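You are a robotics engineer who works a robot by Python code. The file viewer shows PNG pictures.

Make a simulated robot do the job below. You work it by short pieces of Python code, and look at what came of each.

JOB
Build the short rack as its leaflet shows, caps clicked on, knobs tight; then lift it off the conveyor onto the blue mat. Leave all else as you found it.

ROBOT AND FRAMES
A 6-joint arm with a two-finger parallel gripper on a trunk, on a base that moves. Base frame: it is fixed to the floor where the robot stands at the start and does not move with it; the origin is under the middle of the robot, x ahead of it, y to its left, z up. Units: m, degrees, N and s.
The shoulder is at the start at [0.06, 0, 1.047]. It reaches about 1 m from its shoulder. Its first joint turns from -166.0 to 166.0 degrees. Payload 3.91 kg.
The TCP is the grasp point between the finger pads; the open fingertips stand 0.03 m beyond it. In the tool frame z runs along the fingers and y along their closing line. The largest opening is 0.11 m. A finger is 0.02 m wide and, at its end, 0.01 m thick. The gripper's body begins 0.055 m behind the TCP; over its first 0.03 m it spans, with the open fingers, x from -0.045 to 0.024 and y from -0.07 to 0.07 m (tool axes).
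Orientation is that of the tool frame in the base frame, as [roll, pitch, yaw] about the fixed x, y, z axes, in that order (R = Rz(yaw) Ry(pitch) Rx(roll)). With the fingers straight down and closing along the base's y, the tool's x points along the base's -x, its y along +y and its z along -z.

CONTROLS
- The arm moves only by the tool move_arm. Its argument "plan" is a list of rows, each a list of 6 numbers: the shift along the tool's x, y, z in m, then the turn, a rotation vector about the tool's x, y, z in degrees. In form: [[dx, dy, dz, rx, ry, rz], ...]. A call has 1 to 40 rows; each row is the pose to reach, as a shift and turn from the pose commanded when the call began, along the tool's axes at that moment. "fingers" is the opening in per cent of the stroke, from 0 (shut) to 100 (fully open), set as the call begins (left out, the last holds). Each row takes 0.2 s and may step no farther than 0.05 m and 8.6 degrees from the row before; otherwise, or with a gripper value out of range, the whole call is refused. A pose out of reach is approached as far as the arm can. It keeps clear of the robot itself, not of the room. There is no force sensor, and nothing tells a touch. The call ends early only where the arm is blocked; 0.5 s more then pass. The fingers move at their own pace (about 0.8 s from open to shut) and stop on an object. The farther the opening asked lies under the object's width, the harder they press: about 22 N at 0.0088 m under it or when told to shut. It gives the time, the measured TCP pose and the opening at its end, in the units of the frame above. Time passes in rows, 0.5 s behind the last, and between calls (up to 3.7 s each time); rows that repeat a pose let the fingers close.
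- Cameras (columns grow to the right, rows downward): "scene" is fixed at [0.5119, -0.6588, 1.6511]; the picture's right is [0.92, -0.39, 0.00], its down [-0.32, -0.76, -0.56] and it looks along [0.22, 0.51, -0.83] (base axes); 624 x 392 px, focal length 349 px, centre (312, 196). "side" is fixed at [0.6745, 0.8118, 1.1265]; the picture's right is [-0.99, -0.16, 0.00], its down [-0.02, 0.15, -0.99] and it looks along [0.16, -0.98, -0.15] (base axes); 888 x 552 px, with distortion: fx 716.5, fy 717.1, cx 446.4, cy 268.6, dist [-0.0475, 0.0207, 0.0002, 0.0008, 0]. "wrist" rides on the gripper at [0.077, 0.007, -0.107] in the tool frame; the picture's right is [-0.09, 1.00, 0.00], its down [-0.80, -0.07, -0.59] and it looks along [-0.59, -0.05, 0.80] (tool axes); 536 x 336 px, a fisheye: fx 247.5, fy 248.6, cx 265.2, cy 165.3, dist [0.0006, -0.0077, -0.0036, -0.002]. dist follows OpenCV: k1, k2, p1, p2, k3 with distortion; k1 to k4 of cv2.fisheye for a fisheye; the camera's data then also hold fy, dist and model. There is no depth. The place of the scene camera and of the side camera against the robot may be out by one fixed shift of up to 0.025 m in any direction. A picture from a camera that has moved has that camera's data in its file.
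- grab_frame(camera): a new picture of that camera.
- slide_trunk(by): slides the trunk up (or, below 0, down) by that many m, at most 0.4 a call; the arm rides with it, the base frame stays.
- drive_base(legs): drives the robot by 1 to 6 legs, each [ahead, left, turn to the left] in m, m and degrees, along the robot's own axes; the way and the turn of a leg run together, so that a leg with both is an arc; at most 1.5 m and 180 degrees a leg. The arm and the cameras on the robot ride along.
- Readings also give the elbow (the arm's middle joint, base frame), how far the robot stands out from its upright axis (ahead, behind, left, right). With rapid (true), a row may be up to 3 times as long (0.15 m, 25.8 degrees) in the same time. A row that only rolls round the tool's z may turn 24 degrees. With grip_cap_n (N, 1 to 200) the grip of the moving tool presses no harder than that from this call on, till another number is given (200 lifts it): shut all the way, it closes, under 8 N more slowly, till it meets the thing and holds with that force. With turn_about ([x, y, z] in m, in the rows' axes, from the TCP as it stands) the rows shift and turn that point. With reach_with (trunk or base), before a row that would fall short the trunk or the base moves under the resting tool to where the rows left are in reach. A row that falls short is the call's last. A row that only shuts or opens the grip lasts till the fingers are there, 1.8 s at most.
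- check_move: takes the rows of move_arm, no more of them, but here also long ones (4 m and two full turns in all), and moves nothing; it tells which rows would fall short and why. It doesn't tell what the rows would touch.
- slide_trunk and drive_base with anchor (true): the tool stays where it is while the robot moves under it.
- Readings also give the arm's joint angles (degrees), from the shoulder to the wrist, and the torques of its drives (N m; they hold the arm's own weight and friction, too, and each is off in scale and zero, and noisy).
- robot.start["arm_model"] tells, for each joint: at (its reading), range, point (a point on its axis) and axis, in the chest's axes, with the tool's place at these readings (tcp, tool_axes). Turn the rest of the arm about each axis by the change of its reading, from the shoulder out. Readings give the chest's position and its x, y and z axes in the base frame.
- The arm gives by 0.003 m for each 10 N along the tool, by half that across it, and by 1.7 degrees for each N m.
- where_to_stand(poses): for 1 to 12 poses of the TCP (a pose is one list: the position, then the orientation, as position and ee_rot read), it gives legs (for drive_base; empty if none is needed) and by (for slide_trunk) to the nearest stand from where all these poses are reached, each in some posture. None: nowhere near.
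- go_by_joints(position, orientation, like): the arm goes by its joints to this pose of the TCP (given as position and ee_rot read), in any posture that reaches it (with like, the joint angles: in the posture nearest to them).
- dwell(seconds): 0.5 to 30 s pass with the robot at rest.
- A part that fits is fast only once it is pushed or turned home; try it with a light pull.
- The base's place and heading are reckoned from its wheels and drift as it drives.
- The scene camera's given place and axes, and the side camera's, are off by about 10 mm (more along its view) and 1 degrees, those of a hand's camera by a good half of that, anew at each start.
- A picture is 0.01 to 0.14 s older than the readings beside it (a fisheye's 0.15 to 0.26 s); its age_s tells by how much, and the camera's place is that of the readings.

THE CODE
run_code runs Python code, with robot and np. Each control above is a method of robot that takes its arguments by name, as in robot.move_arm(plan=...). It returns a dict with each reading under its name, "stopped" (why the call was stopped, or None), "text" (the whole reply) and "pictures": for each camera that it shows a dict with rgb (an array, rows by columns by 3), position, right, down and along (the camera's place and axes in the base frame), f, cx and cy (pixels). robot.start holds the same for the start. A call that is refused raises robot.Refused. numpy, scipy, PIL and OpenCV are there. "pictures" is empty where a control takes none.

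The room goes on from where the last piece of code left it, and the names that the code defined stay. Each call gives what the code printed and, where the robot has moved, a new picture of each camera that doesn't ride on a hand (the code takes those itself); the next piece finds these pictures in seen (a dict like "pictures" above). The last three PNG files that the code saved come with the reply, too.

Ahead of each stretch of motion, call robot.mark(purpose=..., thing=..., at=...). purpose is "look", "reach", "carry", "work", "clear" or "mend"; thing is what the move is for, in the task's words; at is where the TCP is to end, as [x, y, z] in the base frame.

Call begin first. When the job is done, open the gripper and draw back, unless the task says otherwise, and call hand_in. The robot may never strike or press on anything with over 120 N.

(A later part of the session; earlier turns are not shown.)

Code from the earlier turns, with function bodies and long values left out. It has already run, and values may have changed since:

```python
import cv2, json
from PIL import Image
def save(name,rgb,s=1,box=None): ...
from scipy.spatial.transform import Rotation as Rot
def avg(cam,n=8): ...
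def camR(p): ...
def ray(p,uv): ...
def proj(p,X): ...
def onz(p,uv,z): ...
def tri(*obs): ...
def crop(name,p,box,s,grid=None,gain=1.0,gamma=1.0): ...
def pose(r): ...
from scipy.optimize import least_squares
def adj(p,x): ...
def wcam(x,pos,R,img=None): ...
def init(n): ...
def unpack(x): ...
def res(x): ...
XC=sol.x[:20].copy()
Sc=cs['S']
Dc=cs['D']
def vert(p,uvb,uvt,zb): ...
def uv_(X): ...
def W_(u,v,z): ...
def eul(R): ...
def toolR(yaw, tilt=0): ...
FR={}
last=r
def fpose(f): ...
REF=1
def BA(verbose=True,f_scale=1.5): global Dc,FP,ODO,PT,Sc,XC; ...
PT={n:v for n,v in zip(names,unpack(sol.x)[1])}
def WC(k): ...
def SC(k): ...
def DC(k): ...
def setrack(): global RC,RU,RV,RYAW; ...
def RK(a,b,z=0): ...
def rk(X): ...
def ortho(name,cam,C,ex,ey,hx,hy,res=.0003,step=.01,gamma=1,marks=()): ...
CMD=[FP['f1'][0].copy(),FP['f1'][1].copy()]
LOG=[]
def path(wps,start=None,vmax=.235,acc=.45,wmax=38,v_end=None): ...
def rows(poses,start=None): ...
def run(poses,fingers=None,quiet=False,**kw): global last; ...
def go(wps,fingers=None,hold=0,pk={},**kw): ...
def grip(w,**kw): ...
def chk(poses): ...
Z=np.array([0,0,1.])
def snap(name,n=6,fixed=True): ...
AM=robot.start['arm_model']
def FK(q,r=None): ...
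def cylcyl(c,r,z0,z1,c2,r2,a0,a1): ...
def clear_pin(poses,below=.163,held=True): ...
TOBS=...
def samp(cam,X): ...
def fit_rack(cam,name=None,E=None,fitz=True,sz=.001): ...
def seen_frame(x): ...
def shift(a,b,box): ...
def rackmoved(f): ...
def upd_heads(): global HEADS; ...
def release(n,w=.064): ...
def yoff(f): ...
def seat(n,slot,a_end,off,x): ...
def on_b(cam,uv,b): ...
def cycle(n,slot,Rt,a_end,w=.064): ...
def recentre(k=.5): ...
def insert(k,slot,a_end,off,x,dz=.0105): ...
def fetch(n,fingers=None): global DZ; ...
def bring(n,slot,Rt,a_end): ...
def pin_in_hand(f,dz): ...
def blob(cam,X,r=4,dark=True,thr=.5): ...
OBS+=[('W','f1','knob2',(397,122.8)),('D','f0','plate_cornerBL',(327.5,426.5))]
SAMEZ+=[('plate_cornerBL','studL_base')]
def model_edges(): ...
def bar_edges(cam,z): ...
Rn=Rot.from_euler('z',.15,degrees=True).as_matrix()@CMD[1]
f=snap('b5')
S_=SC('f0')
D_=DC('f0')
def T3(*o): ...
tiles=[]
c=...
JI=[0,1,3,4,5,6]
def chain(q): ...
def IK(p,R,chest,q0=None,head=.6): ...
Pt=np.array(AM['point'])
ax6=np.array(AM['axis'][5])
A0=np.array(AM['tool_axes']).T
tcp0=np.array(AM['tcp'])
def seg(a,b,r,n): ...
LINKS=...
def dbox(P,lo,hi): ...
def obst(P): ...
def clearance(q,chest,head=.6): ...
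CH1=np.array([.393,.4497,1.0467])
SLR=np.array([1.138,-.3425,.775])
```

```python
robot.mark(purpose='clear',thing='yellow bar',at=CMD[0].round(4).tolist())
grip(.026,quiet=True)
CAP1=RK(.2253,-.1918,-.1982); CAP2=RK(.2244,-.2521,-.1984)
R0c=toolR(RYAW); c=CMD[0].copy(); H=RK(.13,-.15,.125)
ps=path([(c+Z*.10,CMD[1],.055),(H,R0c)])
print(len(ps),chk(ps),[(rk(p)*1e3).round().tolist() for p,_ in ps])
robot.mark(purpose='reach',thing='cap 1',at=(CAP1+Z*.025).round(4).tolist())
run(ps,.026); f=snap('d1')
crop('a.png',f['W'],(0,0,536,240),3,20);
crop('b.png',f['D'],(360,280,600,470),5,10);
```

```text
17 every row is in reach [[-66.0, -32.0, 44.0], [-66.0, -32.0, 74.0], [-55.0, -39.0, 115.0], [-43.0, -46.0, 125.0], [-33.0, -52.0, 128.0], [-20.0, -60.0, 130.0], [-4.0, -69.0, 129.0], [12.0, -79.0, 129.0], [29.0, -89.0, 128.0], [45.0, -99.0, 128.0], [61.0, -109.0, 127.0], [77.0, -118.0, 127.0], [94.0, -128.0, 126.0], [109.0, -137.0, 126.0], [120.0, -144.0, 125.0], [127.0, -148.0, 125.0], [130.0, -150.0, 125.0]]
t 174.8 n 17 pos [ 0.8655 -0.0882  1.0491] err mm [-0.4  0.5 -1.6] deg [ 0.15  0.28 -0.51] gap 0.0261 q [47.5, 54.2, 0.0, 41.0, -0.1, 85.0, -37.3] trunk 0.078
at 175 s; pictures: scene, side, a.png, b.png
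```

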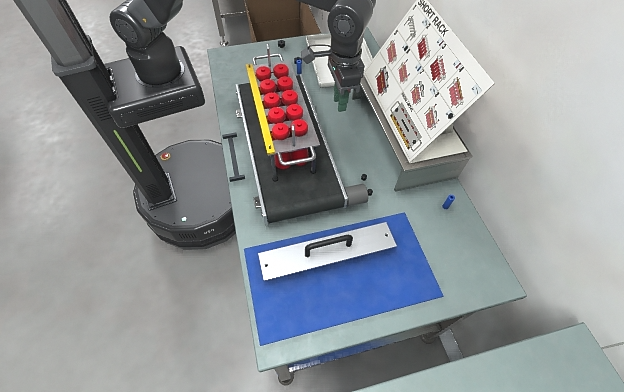

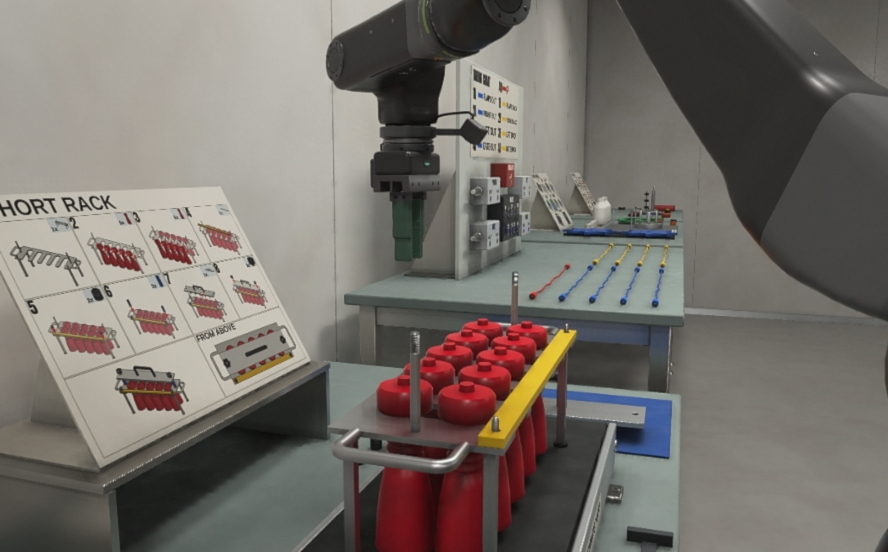

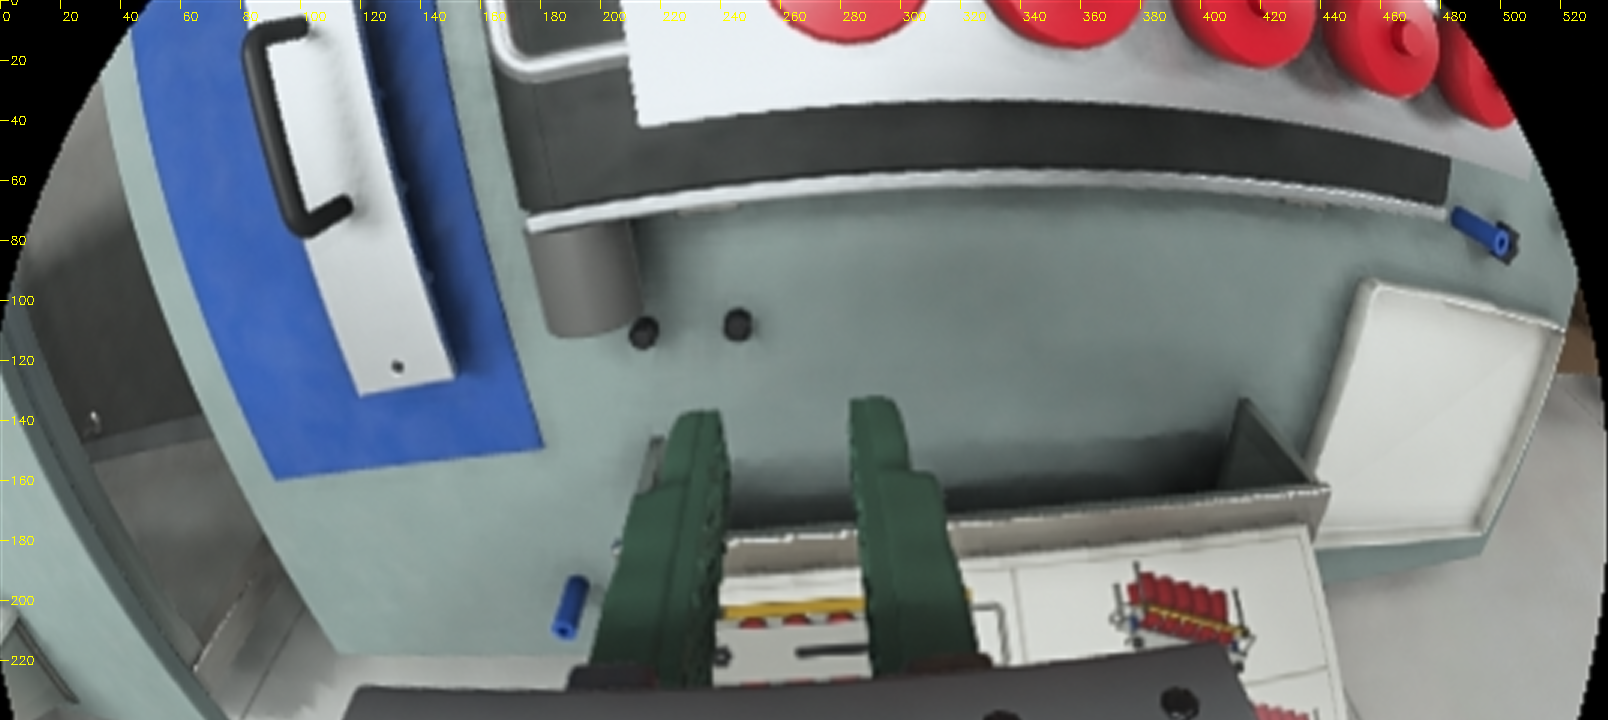

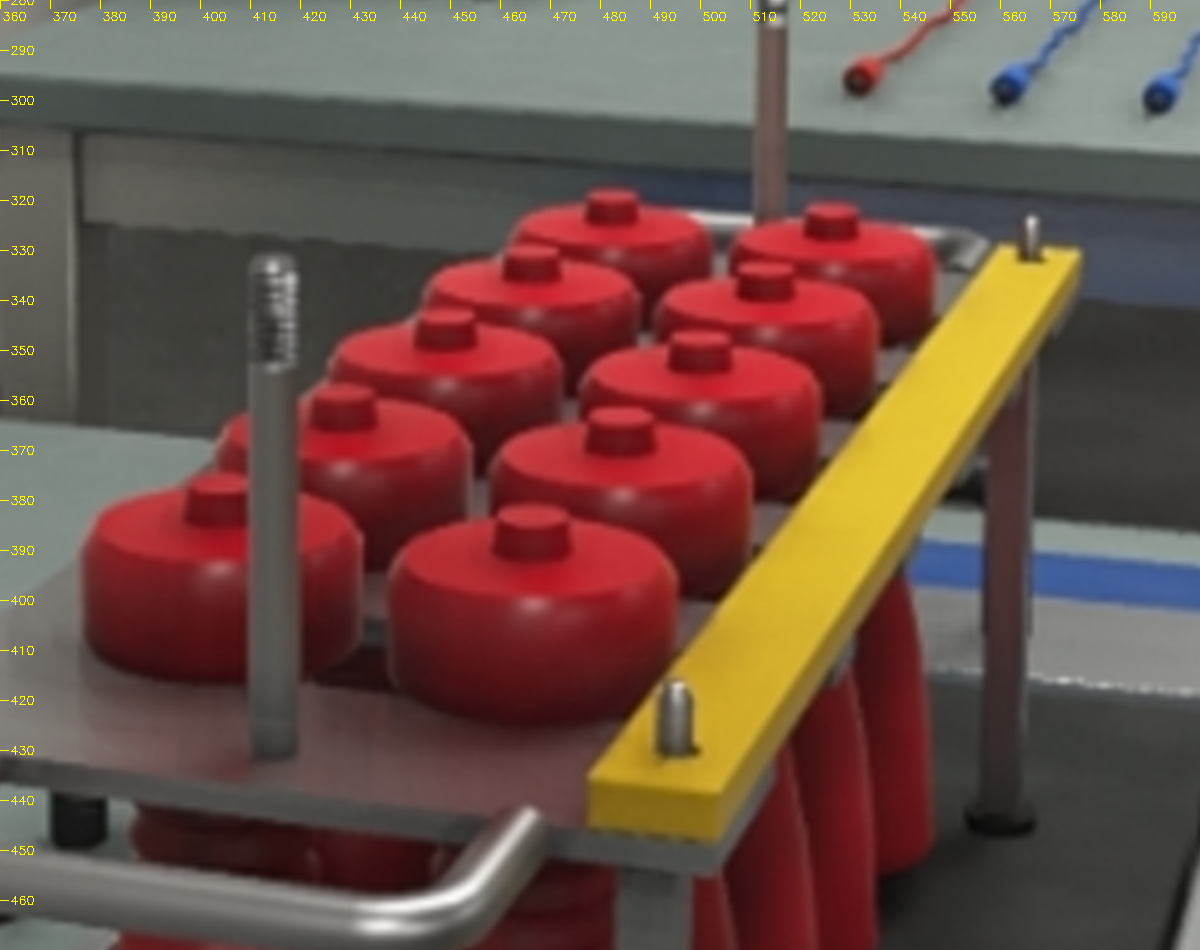

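```python
d=Rot.from_euler('z',-.6,degrees=True).apply(-.53*RV); print(d)
r=robot.drive_base(legs=[[round(float(d[0]),4),round(float(d[1]),4),0]],anchor=True); last=r; print(r['text'])
STAND=2
f=snap('d2')
crop('a.png',f['W'],(0,0,536,240),3,20);
a=crop(None,FR['d1']['D'],(360,140,460,280),6,10); b=crop(None,f['D'],(360,140,460,280),6,10); Image.fromarray(np.hstack([a,b])).save('b.png')
```

```text
[-0.0901 -0.5223  0.    ]
clock: 185.8
position: [0.8687, -0.0796, 1.0507]
ee_rot: [179.9, -0.3, 170.2]
finger_gap: 0.0261
joint angles: [-5.3, 31.2, 0.0, 81.3, 0.1, 67.6, 15.4]
joint torques: [-1.88, -26.54, -0.63, -9.12, -1.29, 0.11, 0.14]
elbow: [0.5512, -0.0447, 1.4388]
trunk travel left (down, up): [-0.462, 0.078]
robot x, y, heading: [0.3081, -0.0662, 0.4]
stands out: [0.605, 0.28, 0.28, 0.28]
chest position: [0.3127, -0.0633, 1.047]
chest axes: [[1.0, 0.0059, -0.0012], [-0.0059, 1.0, -0.0001], [0.0012, 0.0001, 1.0]]
at 186 s; pictures: scene, side, a.png, b.png
```

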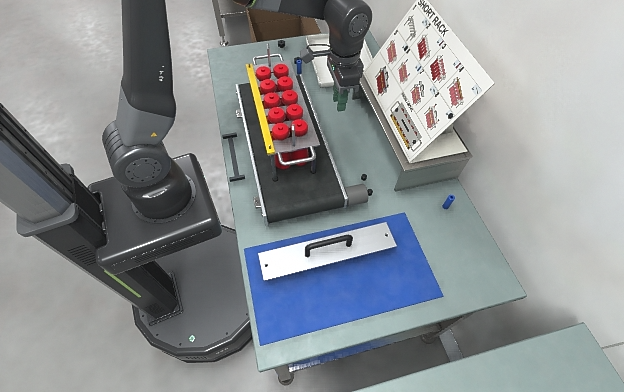

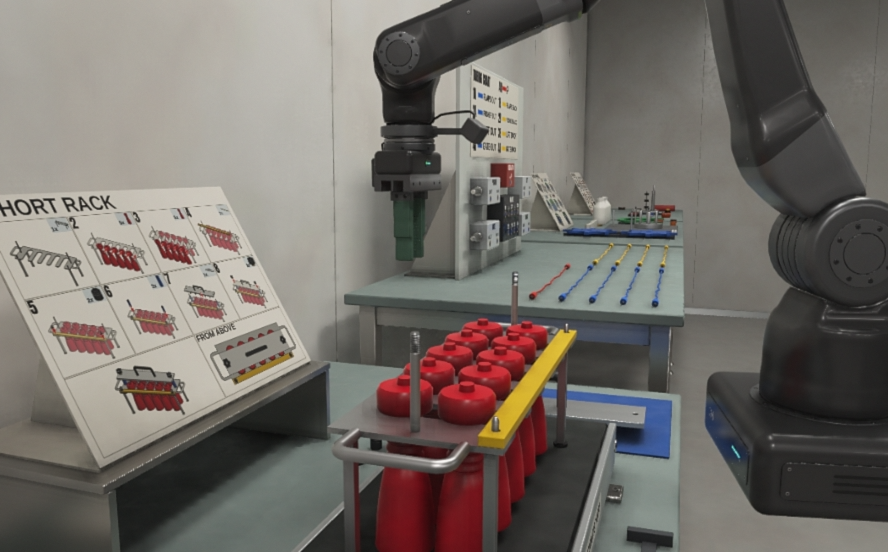

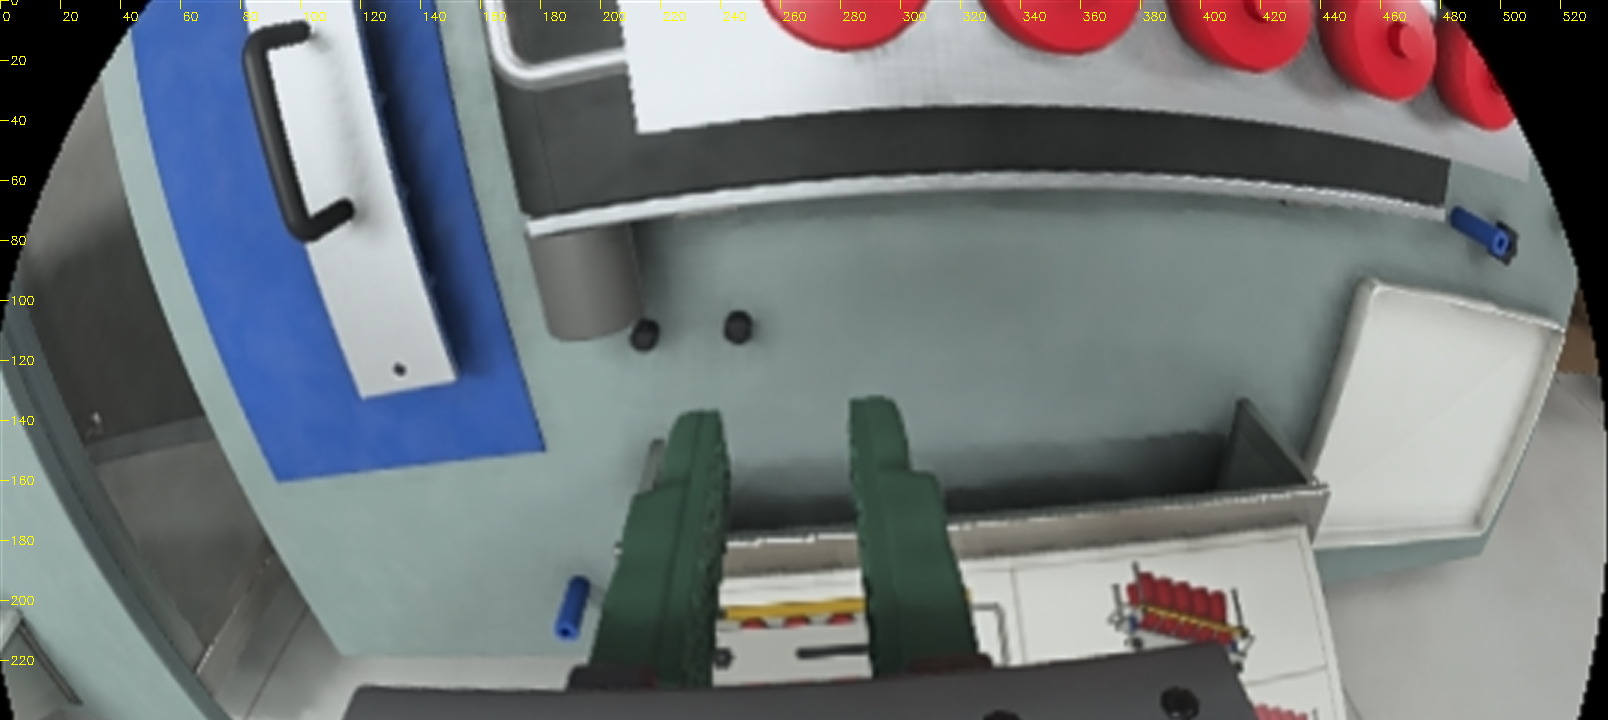

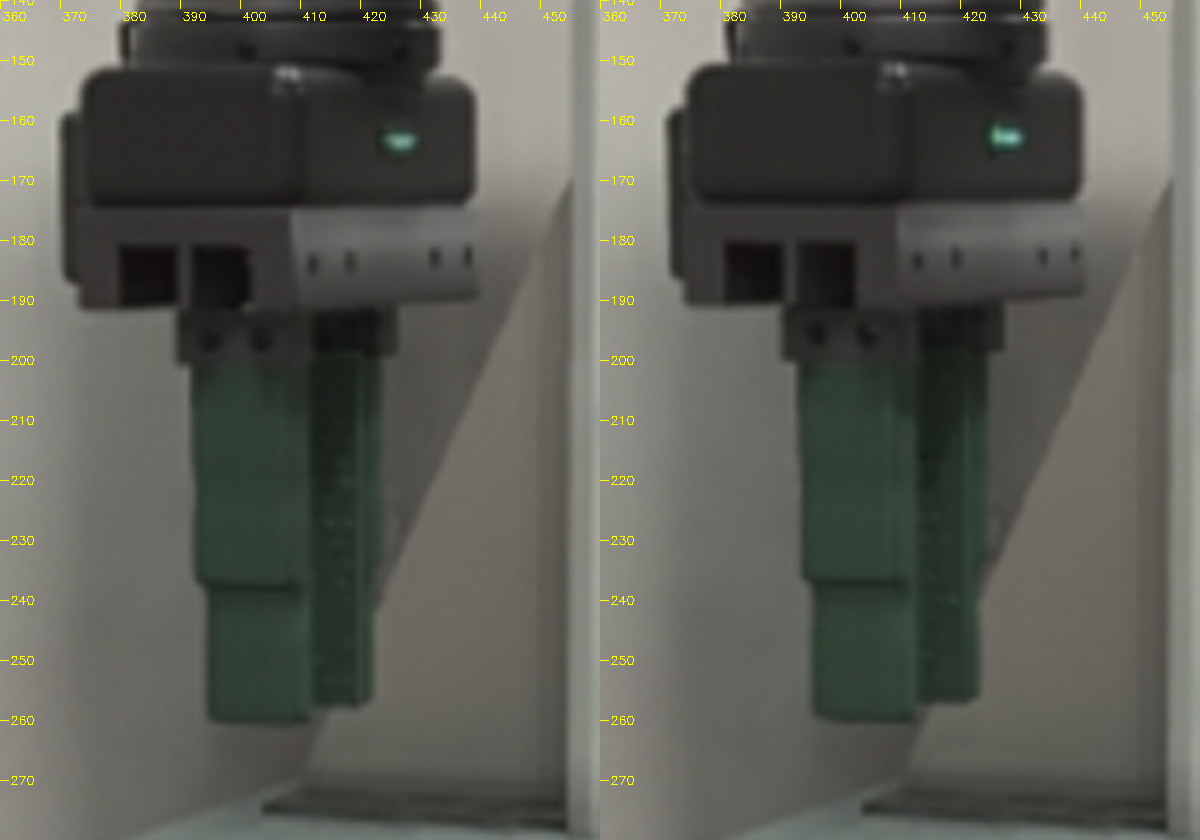

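```python
def tiles_(items,name,h=9,s=14,gamma=1,per=5):
    T=[]
    for lab,c,uv in items:
        x0,y0=int(round(uv[0]))-h,int(round(uv[1]))-h; im=crop(None,c,(x0,y0,x0+2*h,y0+2*h),s,gamma=gamma)
        cv2.drawMarker(im,(int((uv[0]-x0)*s),int((uv[1]-y0)*s)),(255,0,0),0,12); cv2.putText(im,'%s %.1f %.1f'%(lab,*uv),(2,12),0,.42,(255,0,255),1); T.append(im)
    while len(T)%per: T.append(T[0]*0)
    Image.fromarray(np.vstack([np.hstack(T[i:i+per]) for i in range(0,len(T),per)])).save(name)
g1=dict(platehole2=(132.8,122.2),mat_c3=(181.2,149.3),mat_c4=(91.5,160),plate_cornerBR=(213.2,42.3),sleeveL_top=(500.3,80.8),cap1=(246,108.3),cap2=(214.7,110.9),sleeveR_top=(188,210))
g2=dict(platehole2=(133.3,123.2),mat_c3=(181.8,150.2),mat_c4=(92,160.8),plate_cornerBR=(212.5,44.5),sleeveL_top=(500.2,81),cap1=(246.3,109.1),cap2=(215.1,111.7),sleeveR_top=(189,210.4))
tiles_([(n,FR['d1']['W'],uv) for n,uv in g1.items()]+[(n,FR['d2']['W'],uv) for n,uv in g2.items()],'a.png',h=8,s=12,per=8)
```

```text
at 186 s; pictures: a.png
```

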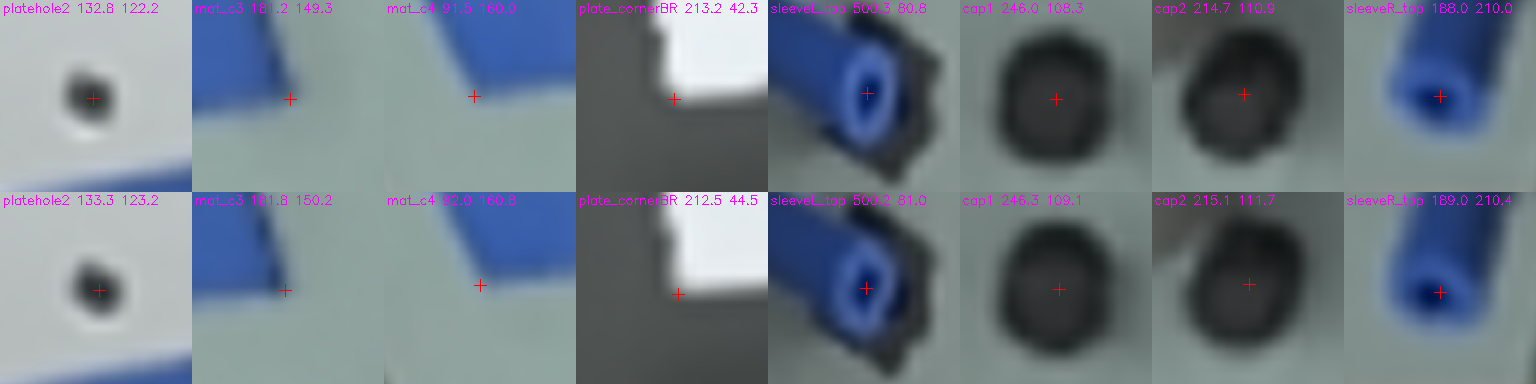

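```python
g1.update(platehole2=(132.5,122.2),plate_cornerBR=(212.5,42.3),sleeveR_top=(187.7,210.1)); g2.update(platehole2=(133.1,123.2),plate_cornerBR=(212.2,44.4),mat_c3=(182,150.2),cap1=(246.1,109.1),cap2=(214.9,111.7),sleeveR_top=(188.5,210.4))
OBS+=[('W','d1',n,uv) for n,uv in g1.items()]+[('W','d2',n,uv) for n,uv in g2.items()]
OBS+=[('S','f0','cap1',(363.5,176.6)),('W','f1','cap1',(143.9,126.4)),('W','f5','cap1',(350,153.8)),('S','f0','cap2',(369.5,191.6)),('W','f1','cap2',(124,125.4)),('S','f0','sleeveR_top',(451,196.8)),('W','f1','sleeveR_top',(106.5,194))]
TOBS+=[('D','d1',(-.01,.02,.03),(394.5,260.3)),('D','d2',(-.01,.02,.03),(395.3,259.9))]
SAMEZ+=[('sleeveL_top','sleeveR_top'),('cap1','cap2')]
BA(False); setrack(); print(RC,RYAW)
for n in('cap1','cap2','sleeveL_top','sleeveR_top'): print(n,PT[n],rk(PT[n]))
bad=[(c,k,n,(proj(WC(k) if c=='W' else Sc if c=='S' else Dc,PT[n])[0]-uv).round(1)) for c,k,n,uv in OBS if k in('d1','d2')]; print([b for b in bad if abs(b[3]).max()>.5])
def corr(p,R,r,stand=None):
    s=STAND if stand is None else stand
    if s==REF or s not in ODO: return p,R
    o=ODO[s]; Rz=Rot.from_rotvec([0,0,o[2]]).as_matrix(); c=np.array([*r['robot x, y, heading'][:2],0])
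    return Rz@(p-c)+c+[o[0],o[1],0],Rz@R
def wpose(k): return FP[k] if k in FP else corr(*fpose(FR[k]),FR[k]['r'],FR[k]['stand'])
def WC(k): return wcam(XC[12:18],*wpose(k),img=FR[k]['W']['rgb'])
def run(poses,fingers=None,quiet=False,**kw):
    global last
    if fingers is not None: kw['fingers']=float(np.clip(fingers/.11*100,0,100))
    assert len(poses)<=40,len(poses)
    r=robot.move_arm(plan=rows(poses),**kw); last=r
    CMD[0],CMD[1]=poses[-1][0].copy(),poses[-1][1].copy()
    p,R=corr(*pose(r),r); e=p-CMD[0]; er=Rot.from_matrix(R@CMD[1].T).as_rotvec(degrees=True)
    LOG.append((r['clock'],CMD[0].copy(),CMD[1].copy(),e,er,r['joint angles'],r['joint torques'],r['finger_gap']))
    if not quiet: print('t',r['clock'],'n',len(poses),'rk',rk(p),'err mm',(e*1000).round(1),'deg',er.round(2),'gap',r['finger_gap'],'q',r['joint angles'],'tq',r['joint torques'],'trunk',r['trunk travel left (down, up)'][1])
    if r['stopped']: print('STOPPED',r['text']); raise RuntimeError(r['stopped'])
    return r
print(FP['d1'][0],FP['d2'][0],CMD[0],Rot.from_matrix(FP['d1'][1]@CMD[1].T).as_rotvec(degrees=True),Rot.from_matrix(FP['d2'][1]@CMD[1].T).as_rotvec(degrees=True))
E=np.array([l[4] for l in LOG]); print(E.mean(0),E.std(0))
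ortho('a.png',WC('d2'),RK(.2,-.24,-.17),RV,RU,.09,.06,.00015);
```

```text
cost 99.84477983349177 XC [ 0.0026 -0.0272  0.0033 -0.0243 -0.006  -0.0138  0.0068 -0.0262  0.004
 -0.0128  0.0008 -0.0047  0.0113  0.0032 -0.0003  0.0011 -0.0078 -0.0023
 -0.0001  0.0002] sdW [0.0004 0.0003 0.0011 0.0012 0.0015 0.0016] odo {0: array([-0.0031, -0.0055, -0.003 ]), 2: array([-0.0043, -0.0064, -0.0002])}
d1 [ 0.001   0.0008 -0.0004  0.0001 -0.0004  0.0006]
d2 [-0.     -0.     -0.0004 -0.0009  0.0003  0.0001]
f0 [-0.     -0.     -0.0003  0.0011  0.0004  0.    ]
f1 [-0.0006  0.0013  0.0001  0.0008 -0.003   0.0002]
f2 [ 0.0007 -0.0003 -0.0007 -0.0008  0.      0.0001]
f3o [-0.0005 -0.0004 -0.0001 -0.      0.     -0.    ]
f4 [ 0.0002  0.0003 -0.0005 -0.0002 -0.0004  0.0008]
f5 [-0.      0.0003  0.0004 -0.0001 -0.0006  0.0002]
p10 [ 0.0008 -0.0004 -0.      0.001   0.0013 -0.0002]
p2 [ 0.0003  0.0002 -0.0001  0.0002 -0.0003  0.0001]
p3 [-0.0002 -0.0001  0.0001 -0.0002  0.0002 -0.0001]
p4 [ 0.0005 -0.0001  0.     -0.0001 -0.0005  0.0005]
p5 [ 0.0004 -0.     -0.      0.0001 -0.0004  0.0004]
p6 [-0.      0.0004 -0.0002  0.0007 -0.0001 -0.0001]
p7 [-0.0002  0.0001 -0.      0.0002  0.0002 -0.0001]
p8 [ 0.0001  0.     -0.0001  0.0003 -0.0002  0.0001]
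p9 [-0.0004 -0.0002  0.0001 -0.0004  0.0005 -0.0003]
s10 [-0.0004 -0.0004  0.0008 -0.0004 -0.0001 -0.0007]
s2 [-0.0017  0.0002  0.0009  0.0007  0.0005 -0.0013]
s3 [-0.0001  0.      0.     -0.      0.0002 -0.0001]
s4 [-0.0001 -0.0002 -0.0001  0.0002  0.0001 -0.0005]
s5 [-0.0003 -0.0002  0.0007  0.0006  0.0002  0.0003]
s6 [ 0.0019 -0.0003 -0.0003 -0.0005 -0.0004  0.0007]
s7 [-0.0006  0.0002  0.0001 -0.0001  0.0007 -0.0006]
s8 [-0.0007 -0.0003  0.0004 -0.0017  0.0015 -0.0002]
s9 [ 0.0003 -0.0001 -0.0001 -0.0002 -0.0005  0.0003]
[0.7613 0.0801 0.9259] -9.231168950596556
cap1 [ 0.953  -0.1453  0.7278] [ 0.2253 -0.1917 -0.1981]
cap2 [ 0.9418 -0.2047  0.7278] [ 0.2238 -0.2521 -0.1981]
sleeveL_top [0.9629 0.4295 0.7748] [ 0.1429  0.3772 -0.1511]
sleeveR_top [ 1.137  -0.343   0.7747] [ 0.4386 -0.3573 -0.1512]
[]
[ 0.866  -0.0873  1.0497] [ 0.8645 -0.0862  1.0505] [ 0.8659 -0.0887  1.0507] [ 0.1037  0.2653 -0.3907] [ 0.0369  0.3156 -0.5632]
[-0.058   0.2062 -0.0818] [0.1565 0.1375 0.1316]
at 186 s; pictures: a.png
```

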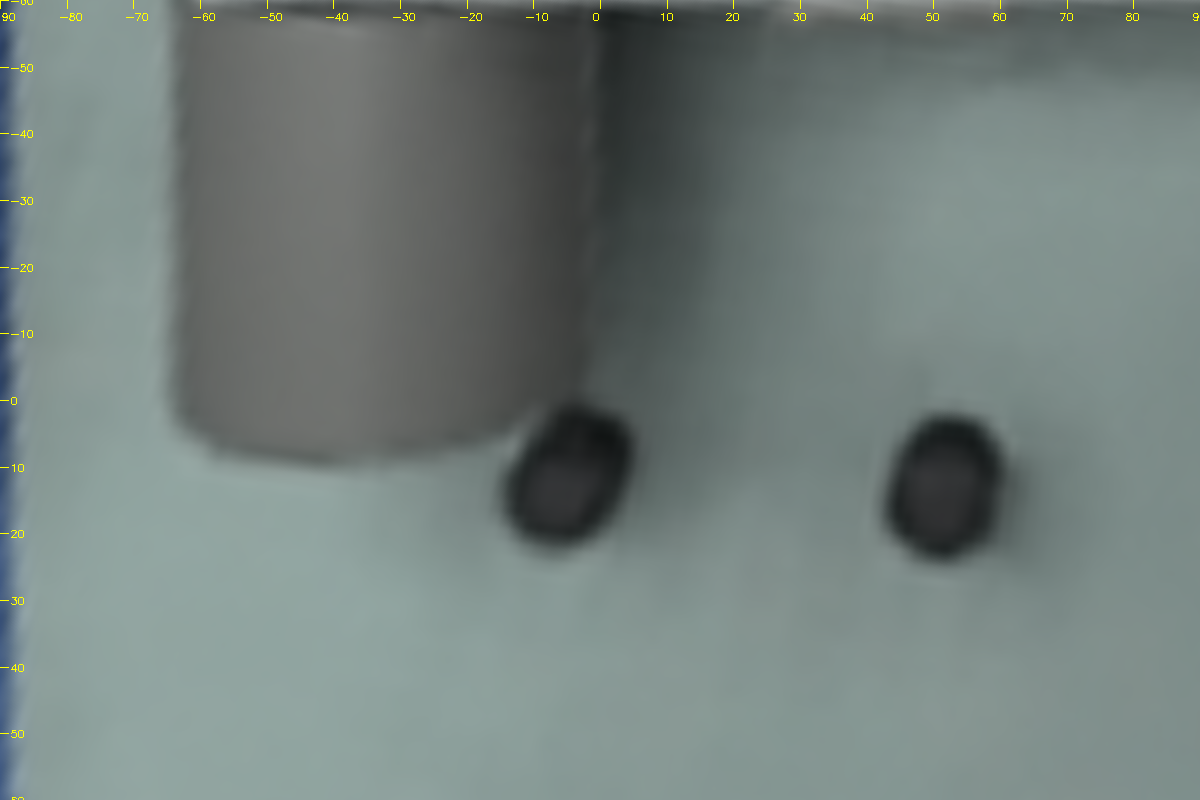

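```python
CMD[0]=FP['d2'][0].copy(); CMD[1]=Rot.from_rotvec([0,.25,-.45],degrees=True).as_matrix()@CMD[1]
CH=np.array([.3127-.0043,-.0633-.0064,1.047]); HD=.34
def clear_path(ps,step=2):
    q=last['joint angles']; worst=[]
    for p,R in ps[::step]+[ps[-1]]:
        q,e=IK(p,R,CH,q,HD); worst+=clearance(q,CH,HD)
    d={}
    for v,a,b in worst: d[(a,b)]=min(d.get((a,b),9),v)
    return sorted((v,k) for k,v in d.items())[:3]
R0c=toolR(RYAW); G=PT['cap1'].copy(); G[2]=.753
ps=path([(G+Z*.2,R0c,.09),(G+Z*.025,R0c,0),(G,R0c,0,.05)]); print(chk(ps),clear_path(ps))
robot.mark(purpose='reach',thing='cap 1',at=G.round(4).tolist())
run(ps,.034); f=snap('c1')
crop('a.png',f['W'],(160,60,380,230),6,10,gamma=.7);
print(wpose('c1')[0]-G,proj(WC('c1'),[PT['cap1'],PT['cap2']]))
```

```text
every row is in reach [(0.02, ('hand', 'motor')), (0.033, ('hand', 'shelf')), (0.035, ('cam', 'rack'))]
t 189.1 n 12 rk [ 0.2238 -0.1919 -0.1727] err mm [-1.6  0.1  0.2] deg [0.02 0.1  0.02] gap 0.0343 q [1.4, 67.3, 0.0, 70.0, -0.1, 42.6, 8.4] tq [-1.66, -38.54, -0.54, -5.83, -0.89, 0.17, 0.09] trunk 0.078
[-0.0014  0.0006  0.0008] [[262.4879 153.0026]
 [175.2086 158.0731]]
at 189 s; pictures: scene, side, a.png
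```

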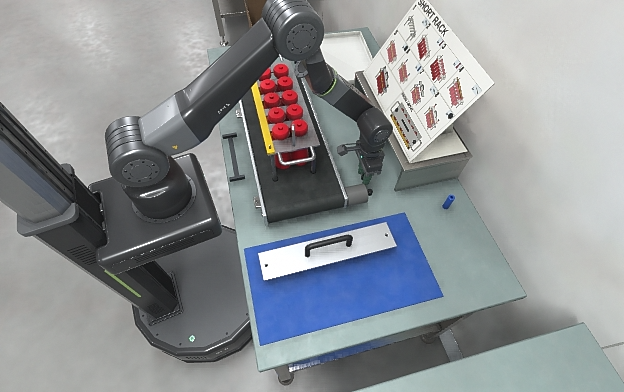

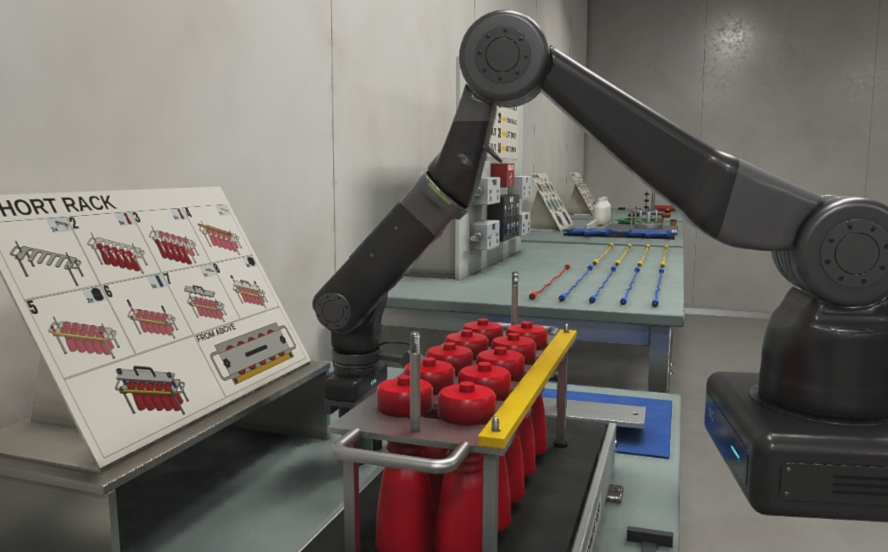

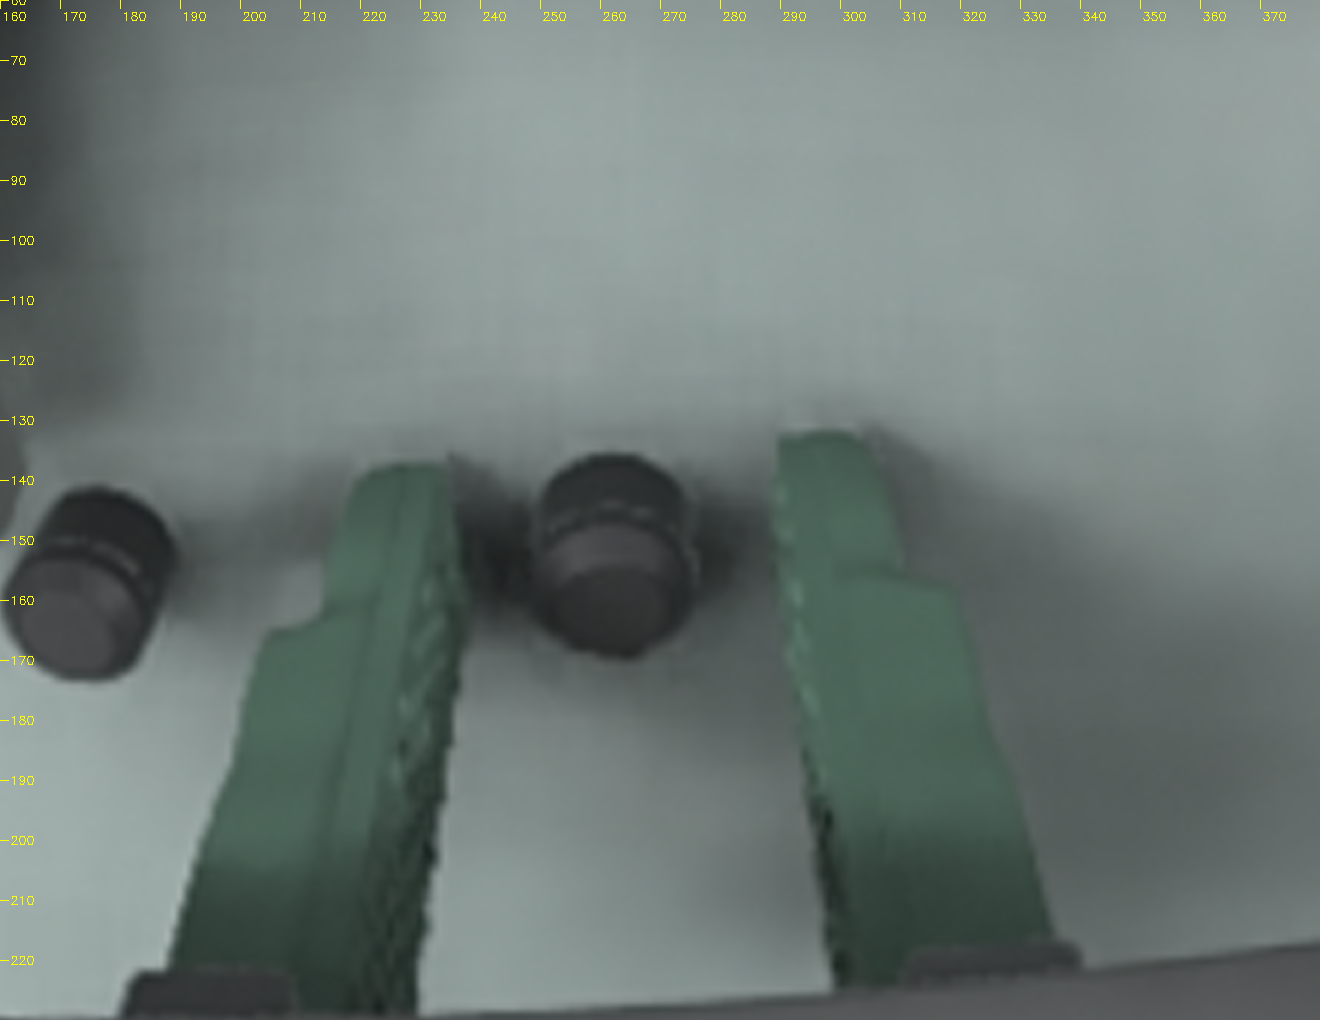

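```python
r=grip(0); f=snap('c2'); assert .013<r['finger_gap']<.02
CZ=(wpose('c1')[0][2]+wpose('c2')[0][2])/2-.718; print('cap bottom below TCP',CZ)
c=CMD[0].copy(); T=RK(-.065-.0012,.175,.0185+.022+CZ)
ps=path([(c+Z*(1.035-c[2]),R0c,.075),(T+Z*(1.035-T[2]),R0c,.03),(T,R0c,0,.08)]); print(chk(ps),clear_path(ps),[(rk(p)*1e3).round().tolist() for p,_ in ps])
robot.mark(purpose='carry',thing='cap 1',at=RK(-.065,.175,.008+CZ).round(4).tolist())
run(ps); f=snap('c3')
fit_rack(WC('c3'))
crop('a.png',f['W'],(190,60,340,200),8,10,gamma=.7);
crop('b.png',f['D'],(450,330,540,450),9,10,gamma=.7);
```

```text
t 189.9 n 1 rk [ 0.224  -0.1923 -0.1728] err mm [-1.4 -0.3  0.1] deg [0.02 0.1  0.02] gap 0.0173 q [1.4, 67.4, 0.0, 70.0, -0.1, 42.7, 8.3] tq [-1.81, -39.54, -0.38, -5.25, -0.92, 0.14, 0.12] trunk 0.078
cap bottom below TCP 0.03572561081303538
every row is in reach [(0.032, ('hand', 'motor')), (0.033, ('hand', 'shelf')), (0.035, ('cam', 'rack'))] [[225.0, -192.0, -160.0], [225.0, -192.0, -129.0], [225.0, -192.0, -84.0], [225.0, -192.0, -37.0], [225.0, -192.0, 9.0], [224.0, -190.0, 56.0], [210.0, -172.0, 95.0], [183.0, -138.0, 109.0], [154.0, -101.0, 109.0], [124.0, -65.0, 109.0], [95.0, -28.0, 109.0], [66.0, 8.0, 109.0], [37.0, 45.0, 109.0], [8.0, 81.0, 109.0], [-20.0, 117.0, 109.0], [-41.0, 144.0, 109.0], [-55.0, 161.0, 108.0], [-63.0, 171.0, 99.0], [-66.0, 175.0, 84.0], [-66.0, 175.0, 76.0]]
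t 195.0 n 20 rk [-0.0635  0.1739  0.0769] err mm [ 2.4 -1.5  0.7] deg [0.02 0.1  0.02] gap 0.0173 q [-50.0, 33.8, 0.0, 86.2, 0.0, 60.0, 59.6] tq [-1.59, -27.78, -0.41, -7.64, -1.15, 0.03, 0.13] trunk 0.078
rack fit mm [-0.   -0.07 -0.26] yaw -0.1 n 20 med res mm -0.06 0.15
at 195 s; pictures: scene, side, a.png, b.png
```

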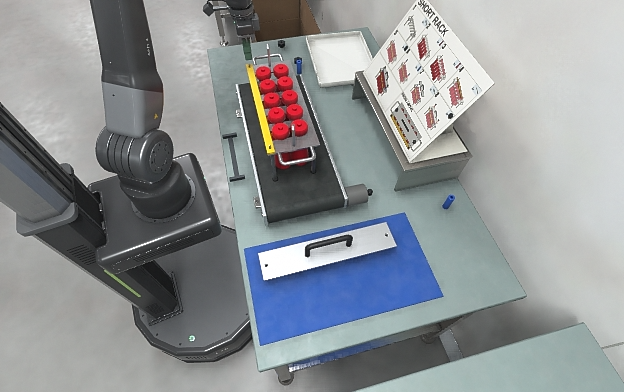

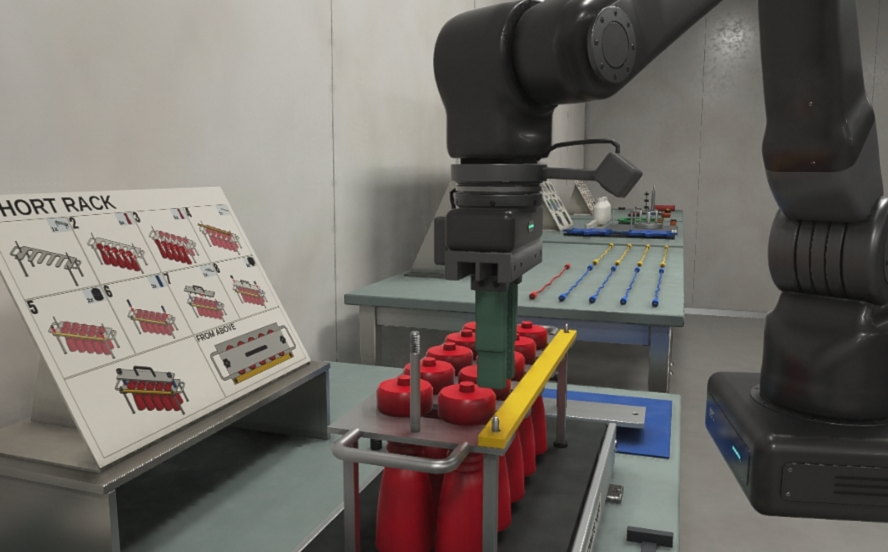

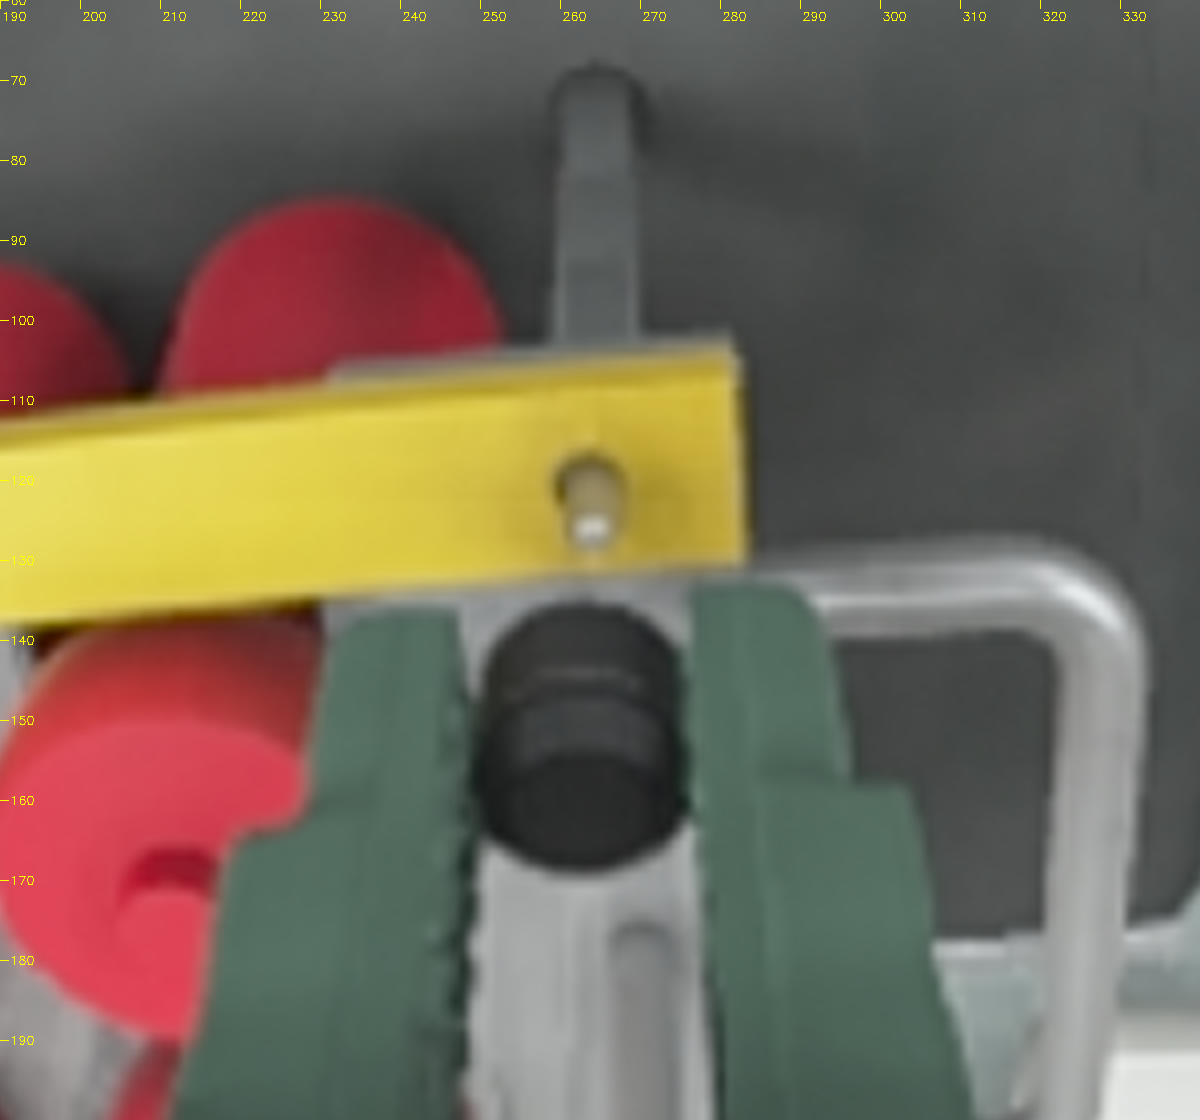

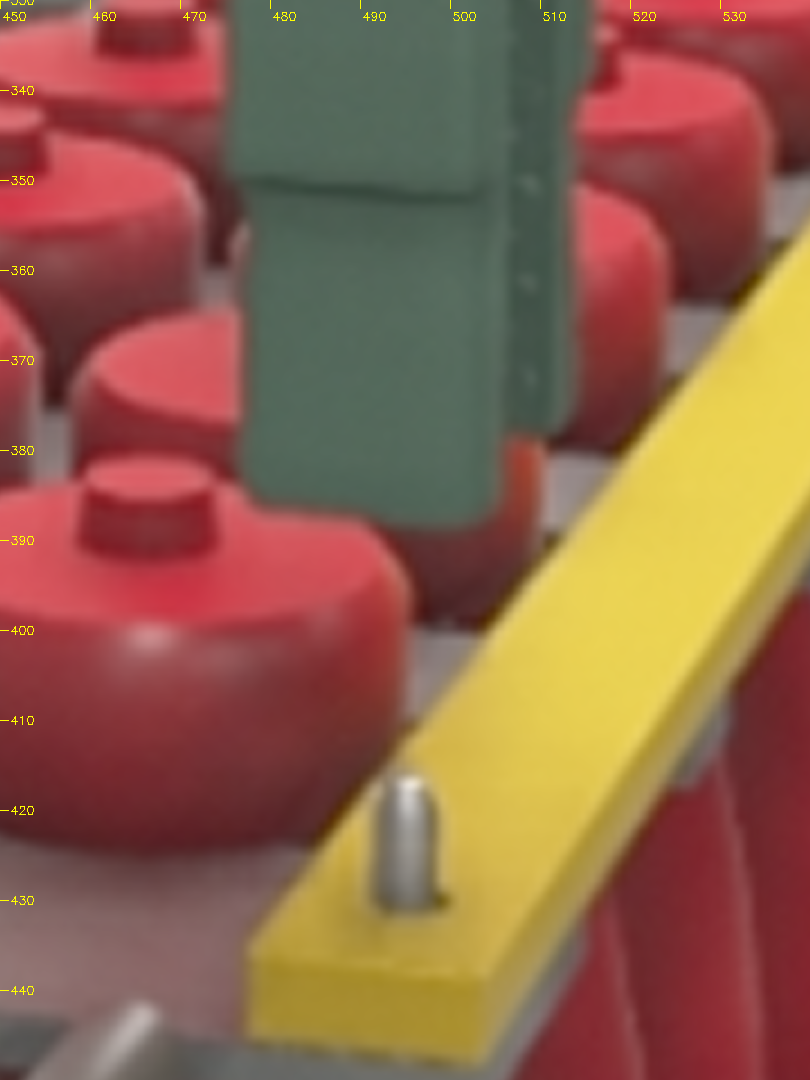

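```python
CT=wcam(XC[12:18],np.zeros(3),np.eye(3))
p,R=wpose('c3'); 
for dz in(.025,.026,.027): print('cap centre',dz,onz(CT,(262.6,152.3),dz)[0])
zt_=p[2]-(RC[2]+.0185); print(zt_)
print('pin tip (wrist)',onz(CT,(264,125.6),zt_+.0008)[0],'pin at bar',onz(CT,(264.3,121),zt_+.0105)[0],'by reading',R.T@(PT['pinL_top']-p))
# side camera: near finger outer face, lower edge
for uv in[(477,386),(505.5,388.6)]: print('finger',on_b(Dc,uv,rk(p)[1]+.0175))
print('pin side',on_b(Dc,(495.3,416),.175),rk(p))
```

```text
cap centre 0.025 [-0.0004 -0.0001  0.025 ]
cap centre 0.026 [-0.001  -0.0002  0.026 ]
cap centre 0.027 [-0.0017 -0.0003  0.027 ]
0.057973428066912525
pin tip (wrist) [0.0011 0.0008 0.0588] pin at bar [0.0001 0.0009 0.0685] by reading [0.0014 0.0007 0.058 ]
finger [-0.0553  0.1916  0.0466]
finger [-0.0768  0.1916  0.0468]
pin side [-0.0654  0.175   0.0192] [-0.0636  0.1741  0.0765]
at 195 s; pictures: none, as the robot has not moved
```

```python
c=CMD[0]+CMD[1]@np.array([.0016,.001,0])
robot.mark(purpose='work',thing='cap 1',at=RK(-.065,.175,.042).round(4).tolist())
go([(c-Z*.008,None,.003,.05),(c-Z*.020,None,0,.04),(c-Z*.0345,None,0,.02)]); f=snap('c4'); print(rk(wpose('c4')[0])); rackmoved(f)
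def capview(k,name,side=(450,350,540,460)):
    a=crop(None,FR[k]['W'],(215,100,315,190),8,10,gamma=.7); b=crop(None,FR[k]['D'],side,720/(side[3]-side[1]),10,gamma=.7)
    Image.fromarray(np.hstack([a,b[:720] if len(b)>=720 else np.pad(b,((0,720-len(b)),(0,0),(0,0)))])).save(name)
capview('c4','a.png')
```

```text
t 196.7 n 7 rk [-0.0652  0.1748  0.0433] err mm [ 2.4 -1.6  1.6] deg [ 0.1  -0.02  0.02] gap 0.0173 q [-50.2, 36.6, 0.0, 88.2, 0.1, 55.1, 59.8] tq [-1.29, -26.45, -0.62, -5.09, -1.09, 0.44, 0.12] trunk 0.078
[-0.065   0.1751  0.0435]
rack shift px: legL [ 0.14 -4.58  0.95] footR [-0.02 -0.01  0.98] scene handleR [0.09 0.01 0.99] scene foot [0.04 0.06 0.86]
at 197 s; pictures: scene, side, a.png
```

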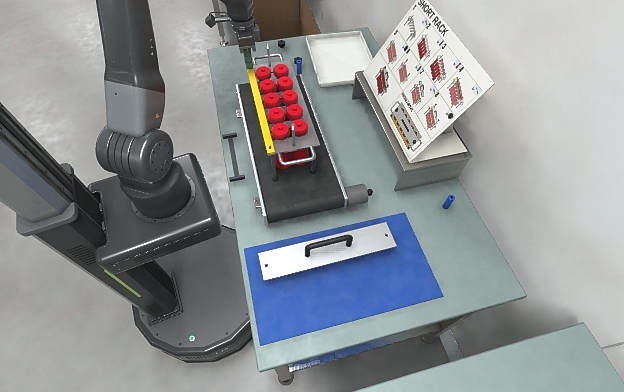

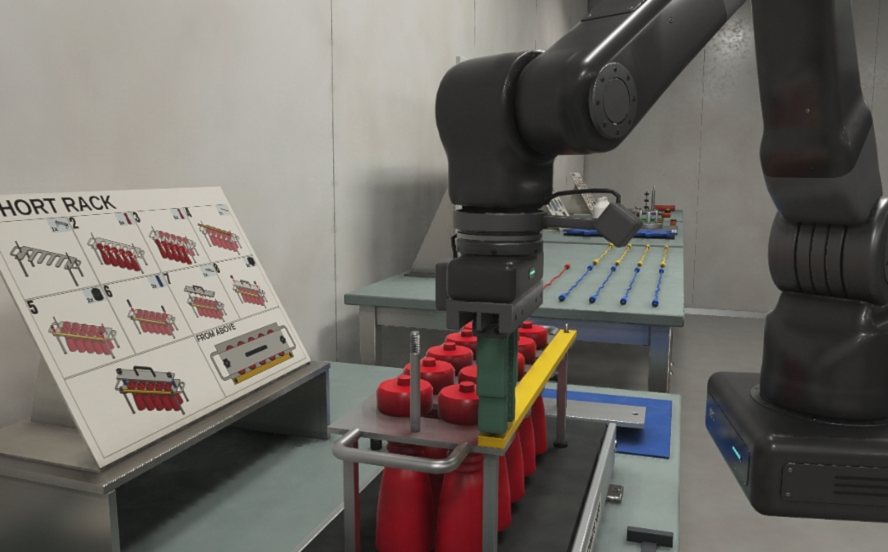

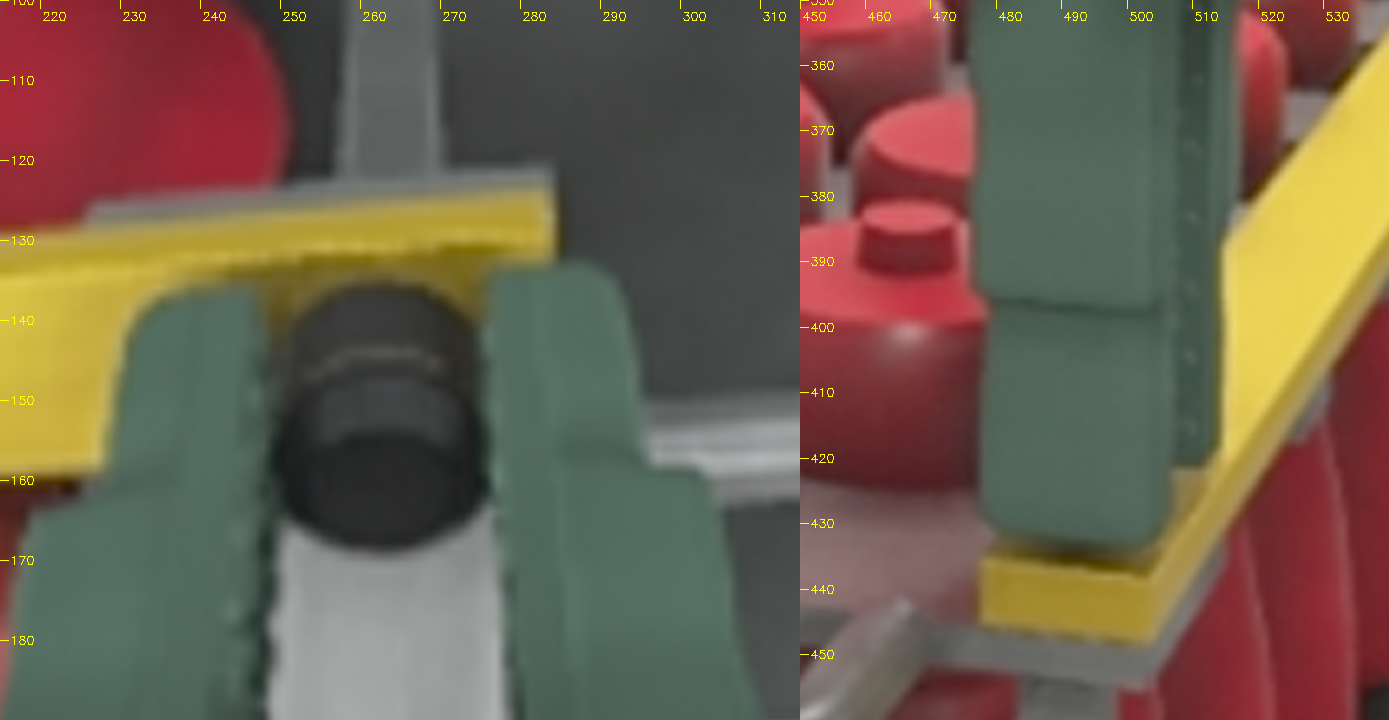

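```python
c=CMD[0].copy()
run([(c-Z*.002,CMD[1]),(c-Z*.004,CMD[1]),(c-Z*.006,CMD[1])]); f=snap('c5'); print(rk(wpose('c5')[0]))
print('finger shift',shift(FR['c4']['D'],f['D'],(470,385,512,402)),'cap in hand',shift(FR['c4']['W'],f['W'],(252,140,273,172)),'bar',shift(FR['c4']['W'],f['W'],(262,118,290,131)))
capview('c5','a.png')
```

```text
t 197.5 n 3 rk [-0.0658  0.1767  0.0409] err mm [2.1 0.3 5.2] deg [ 0.07 -0.21 -0.08] gap 0.0173 q [-50.3, 36.9, 0.0, 88.1, -0.1, 54.8, 60.0] tq [-2.44, -17.13, -0.47, -0.15, 0.38, 0.49, 0.13] trunk 0.078
[-0.0653  0.1763  0.0414]
finger shift [-0.13  0.56  0.95] cap in hand [-0.05 -0.    1.  ] bar [-0.75  1.32  0.99]
at 198 s; pictures: scene, side, a.png
```

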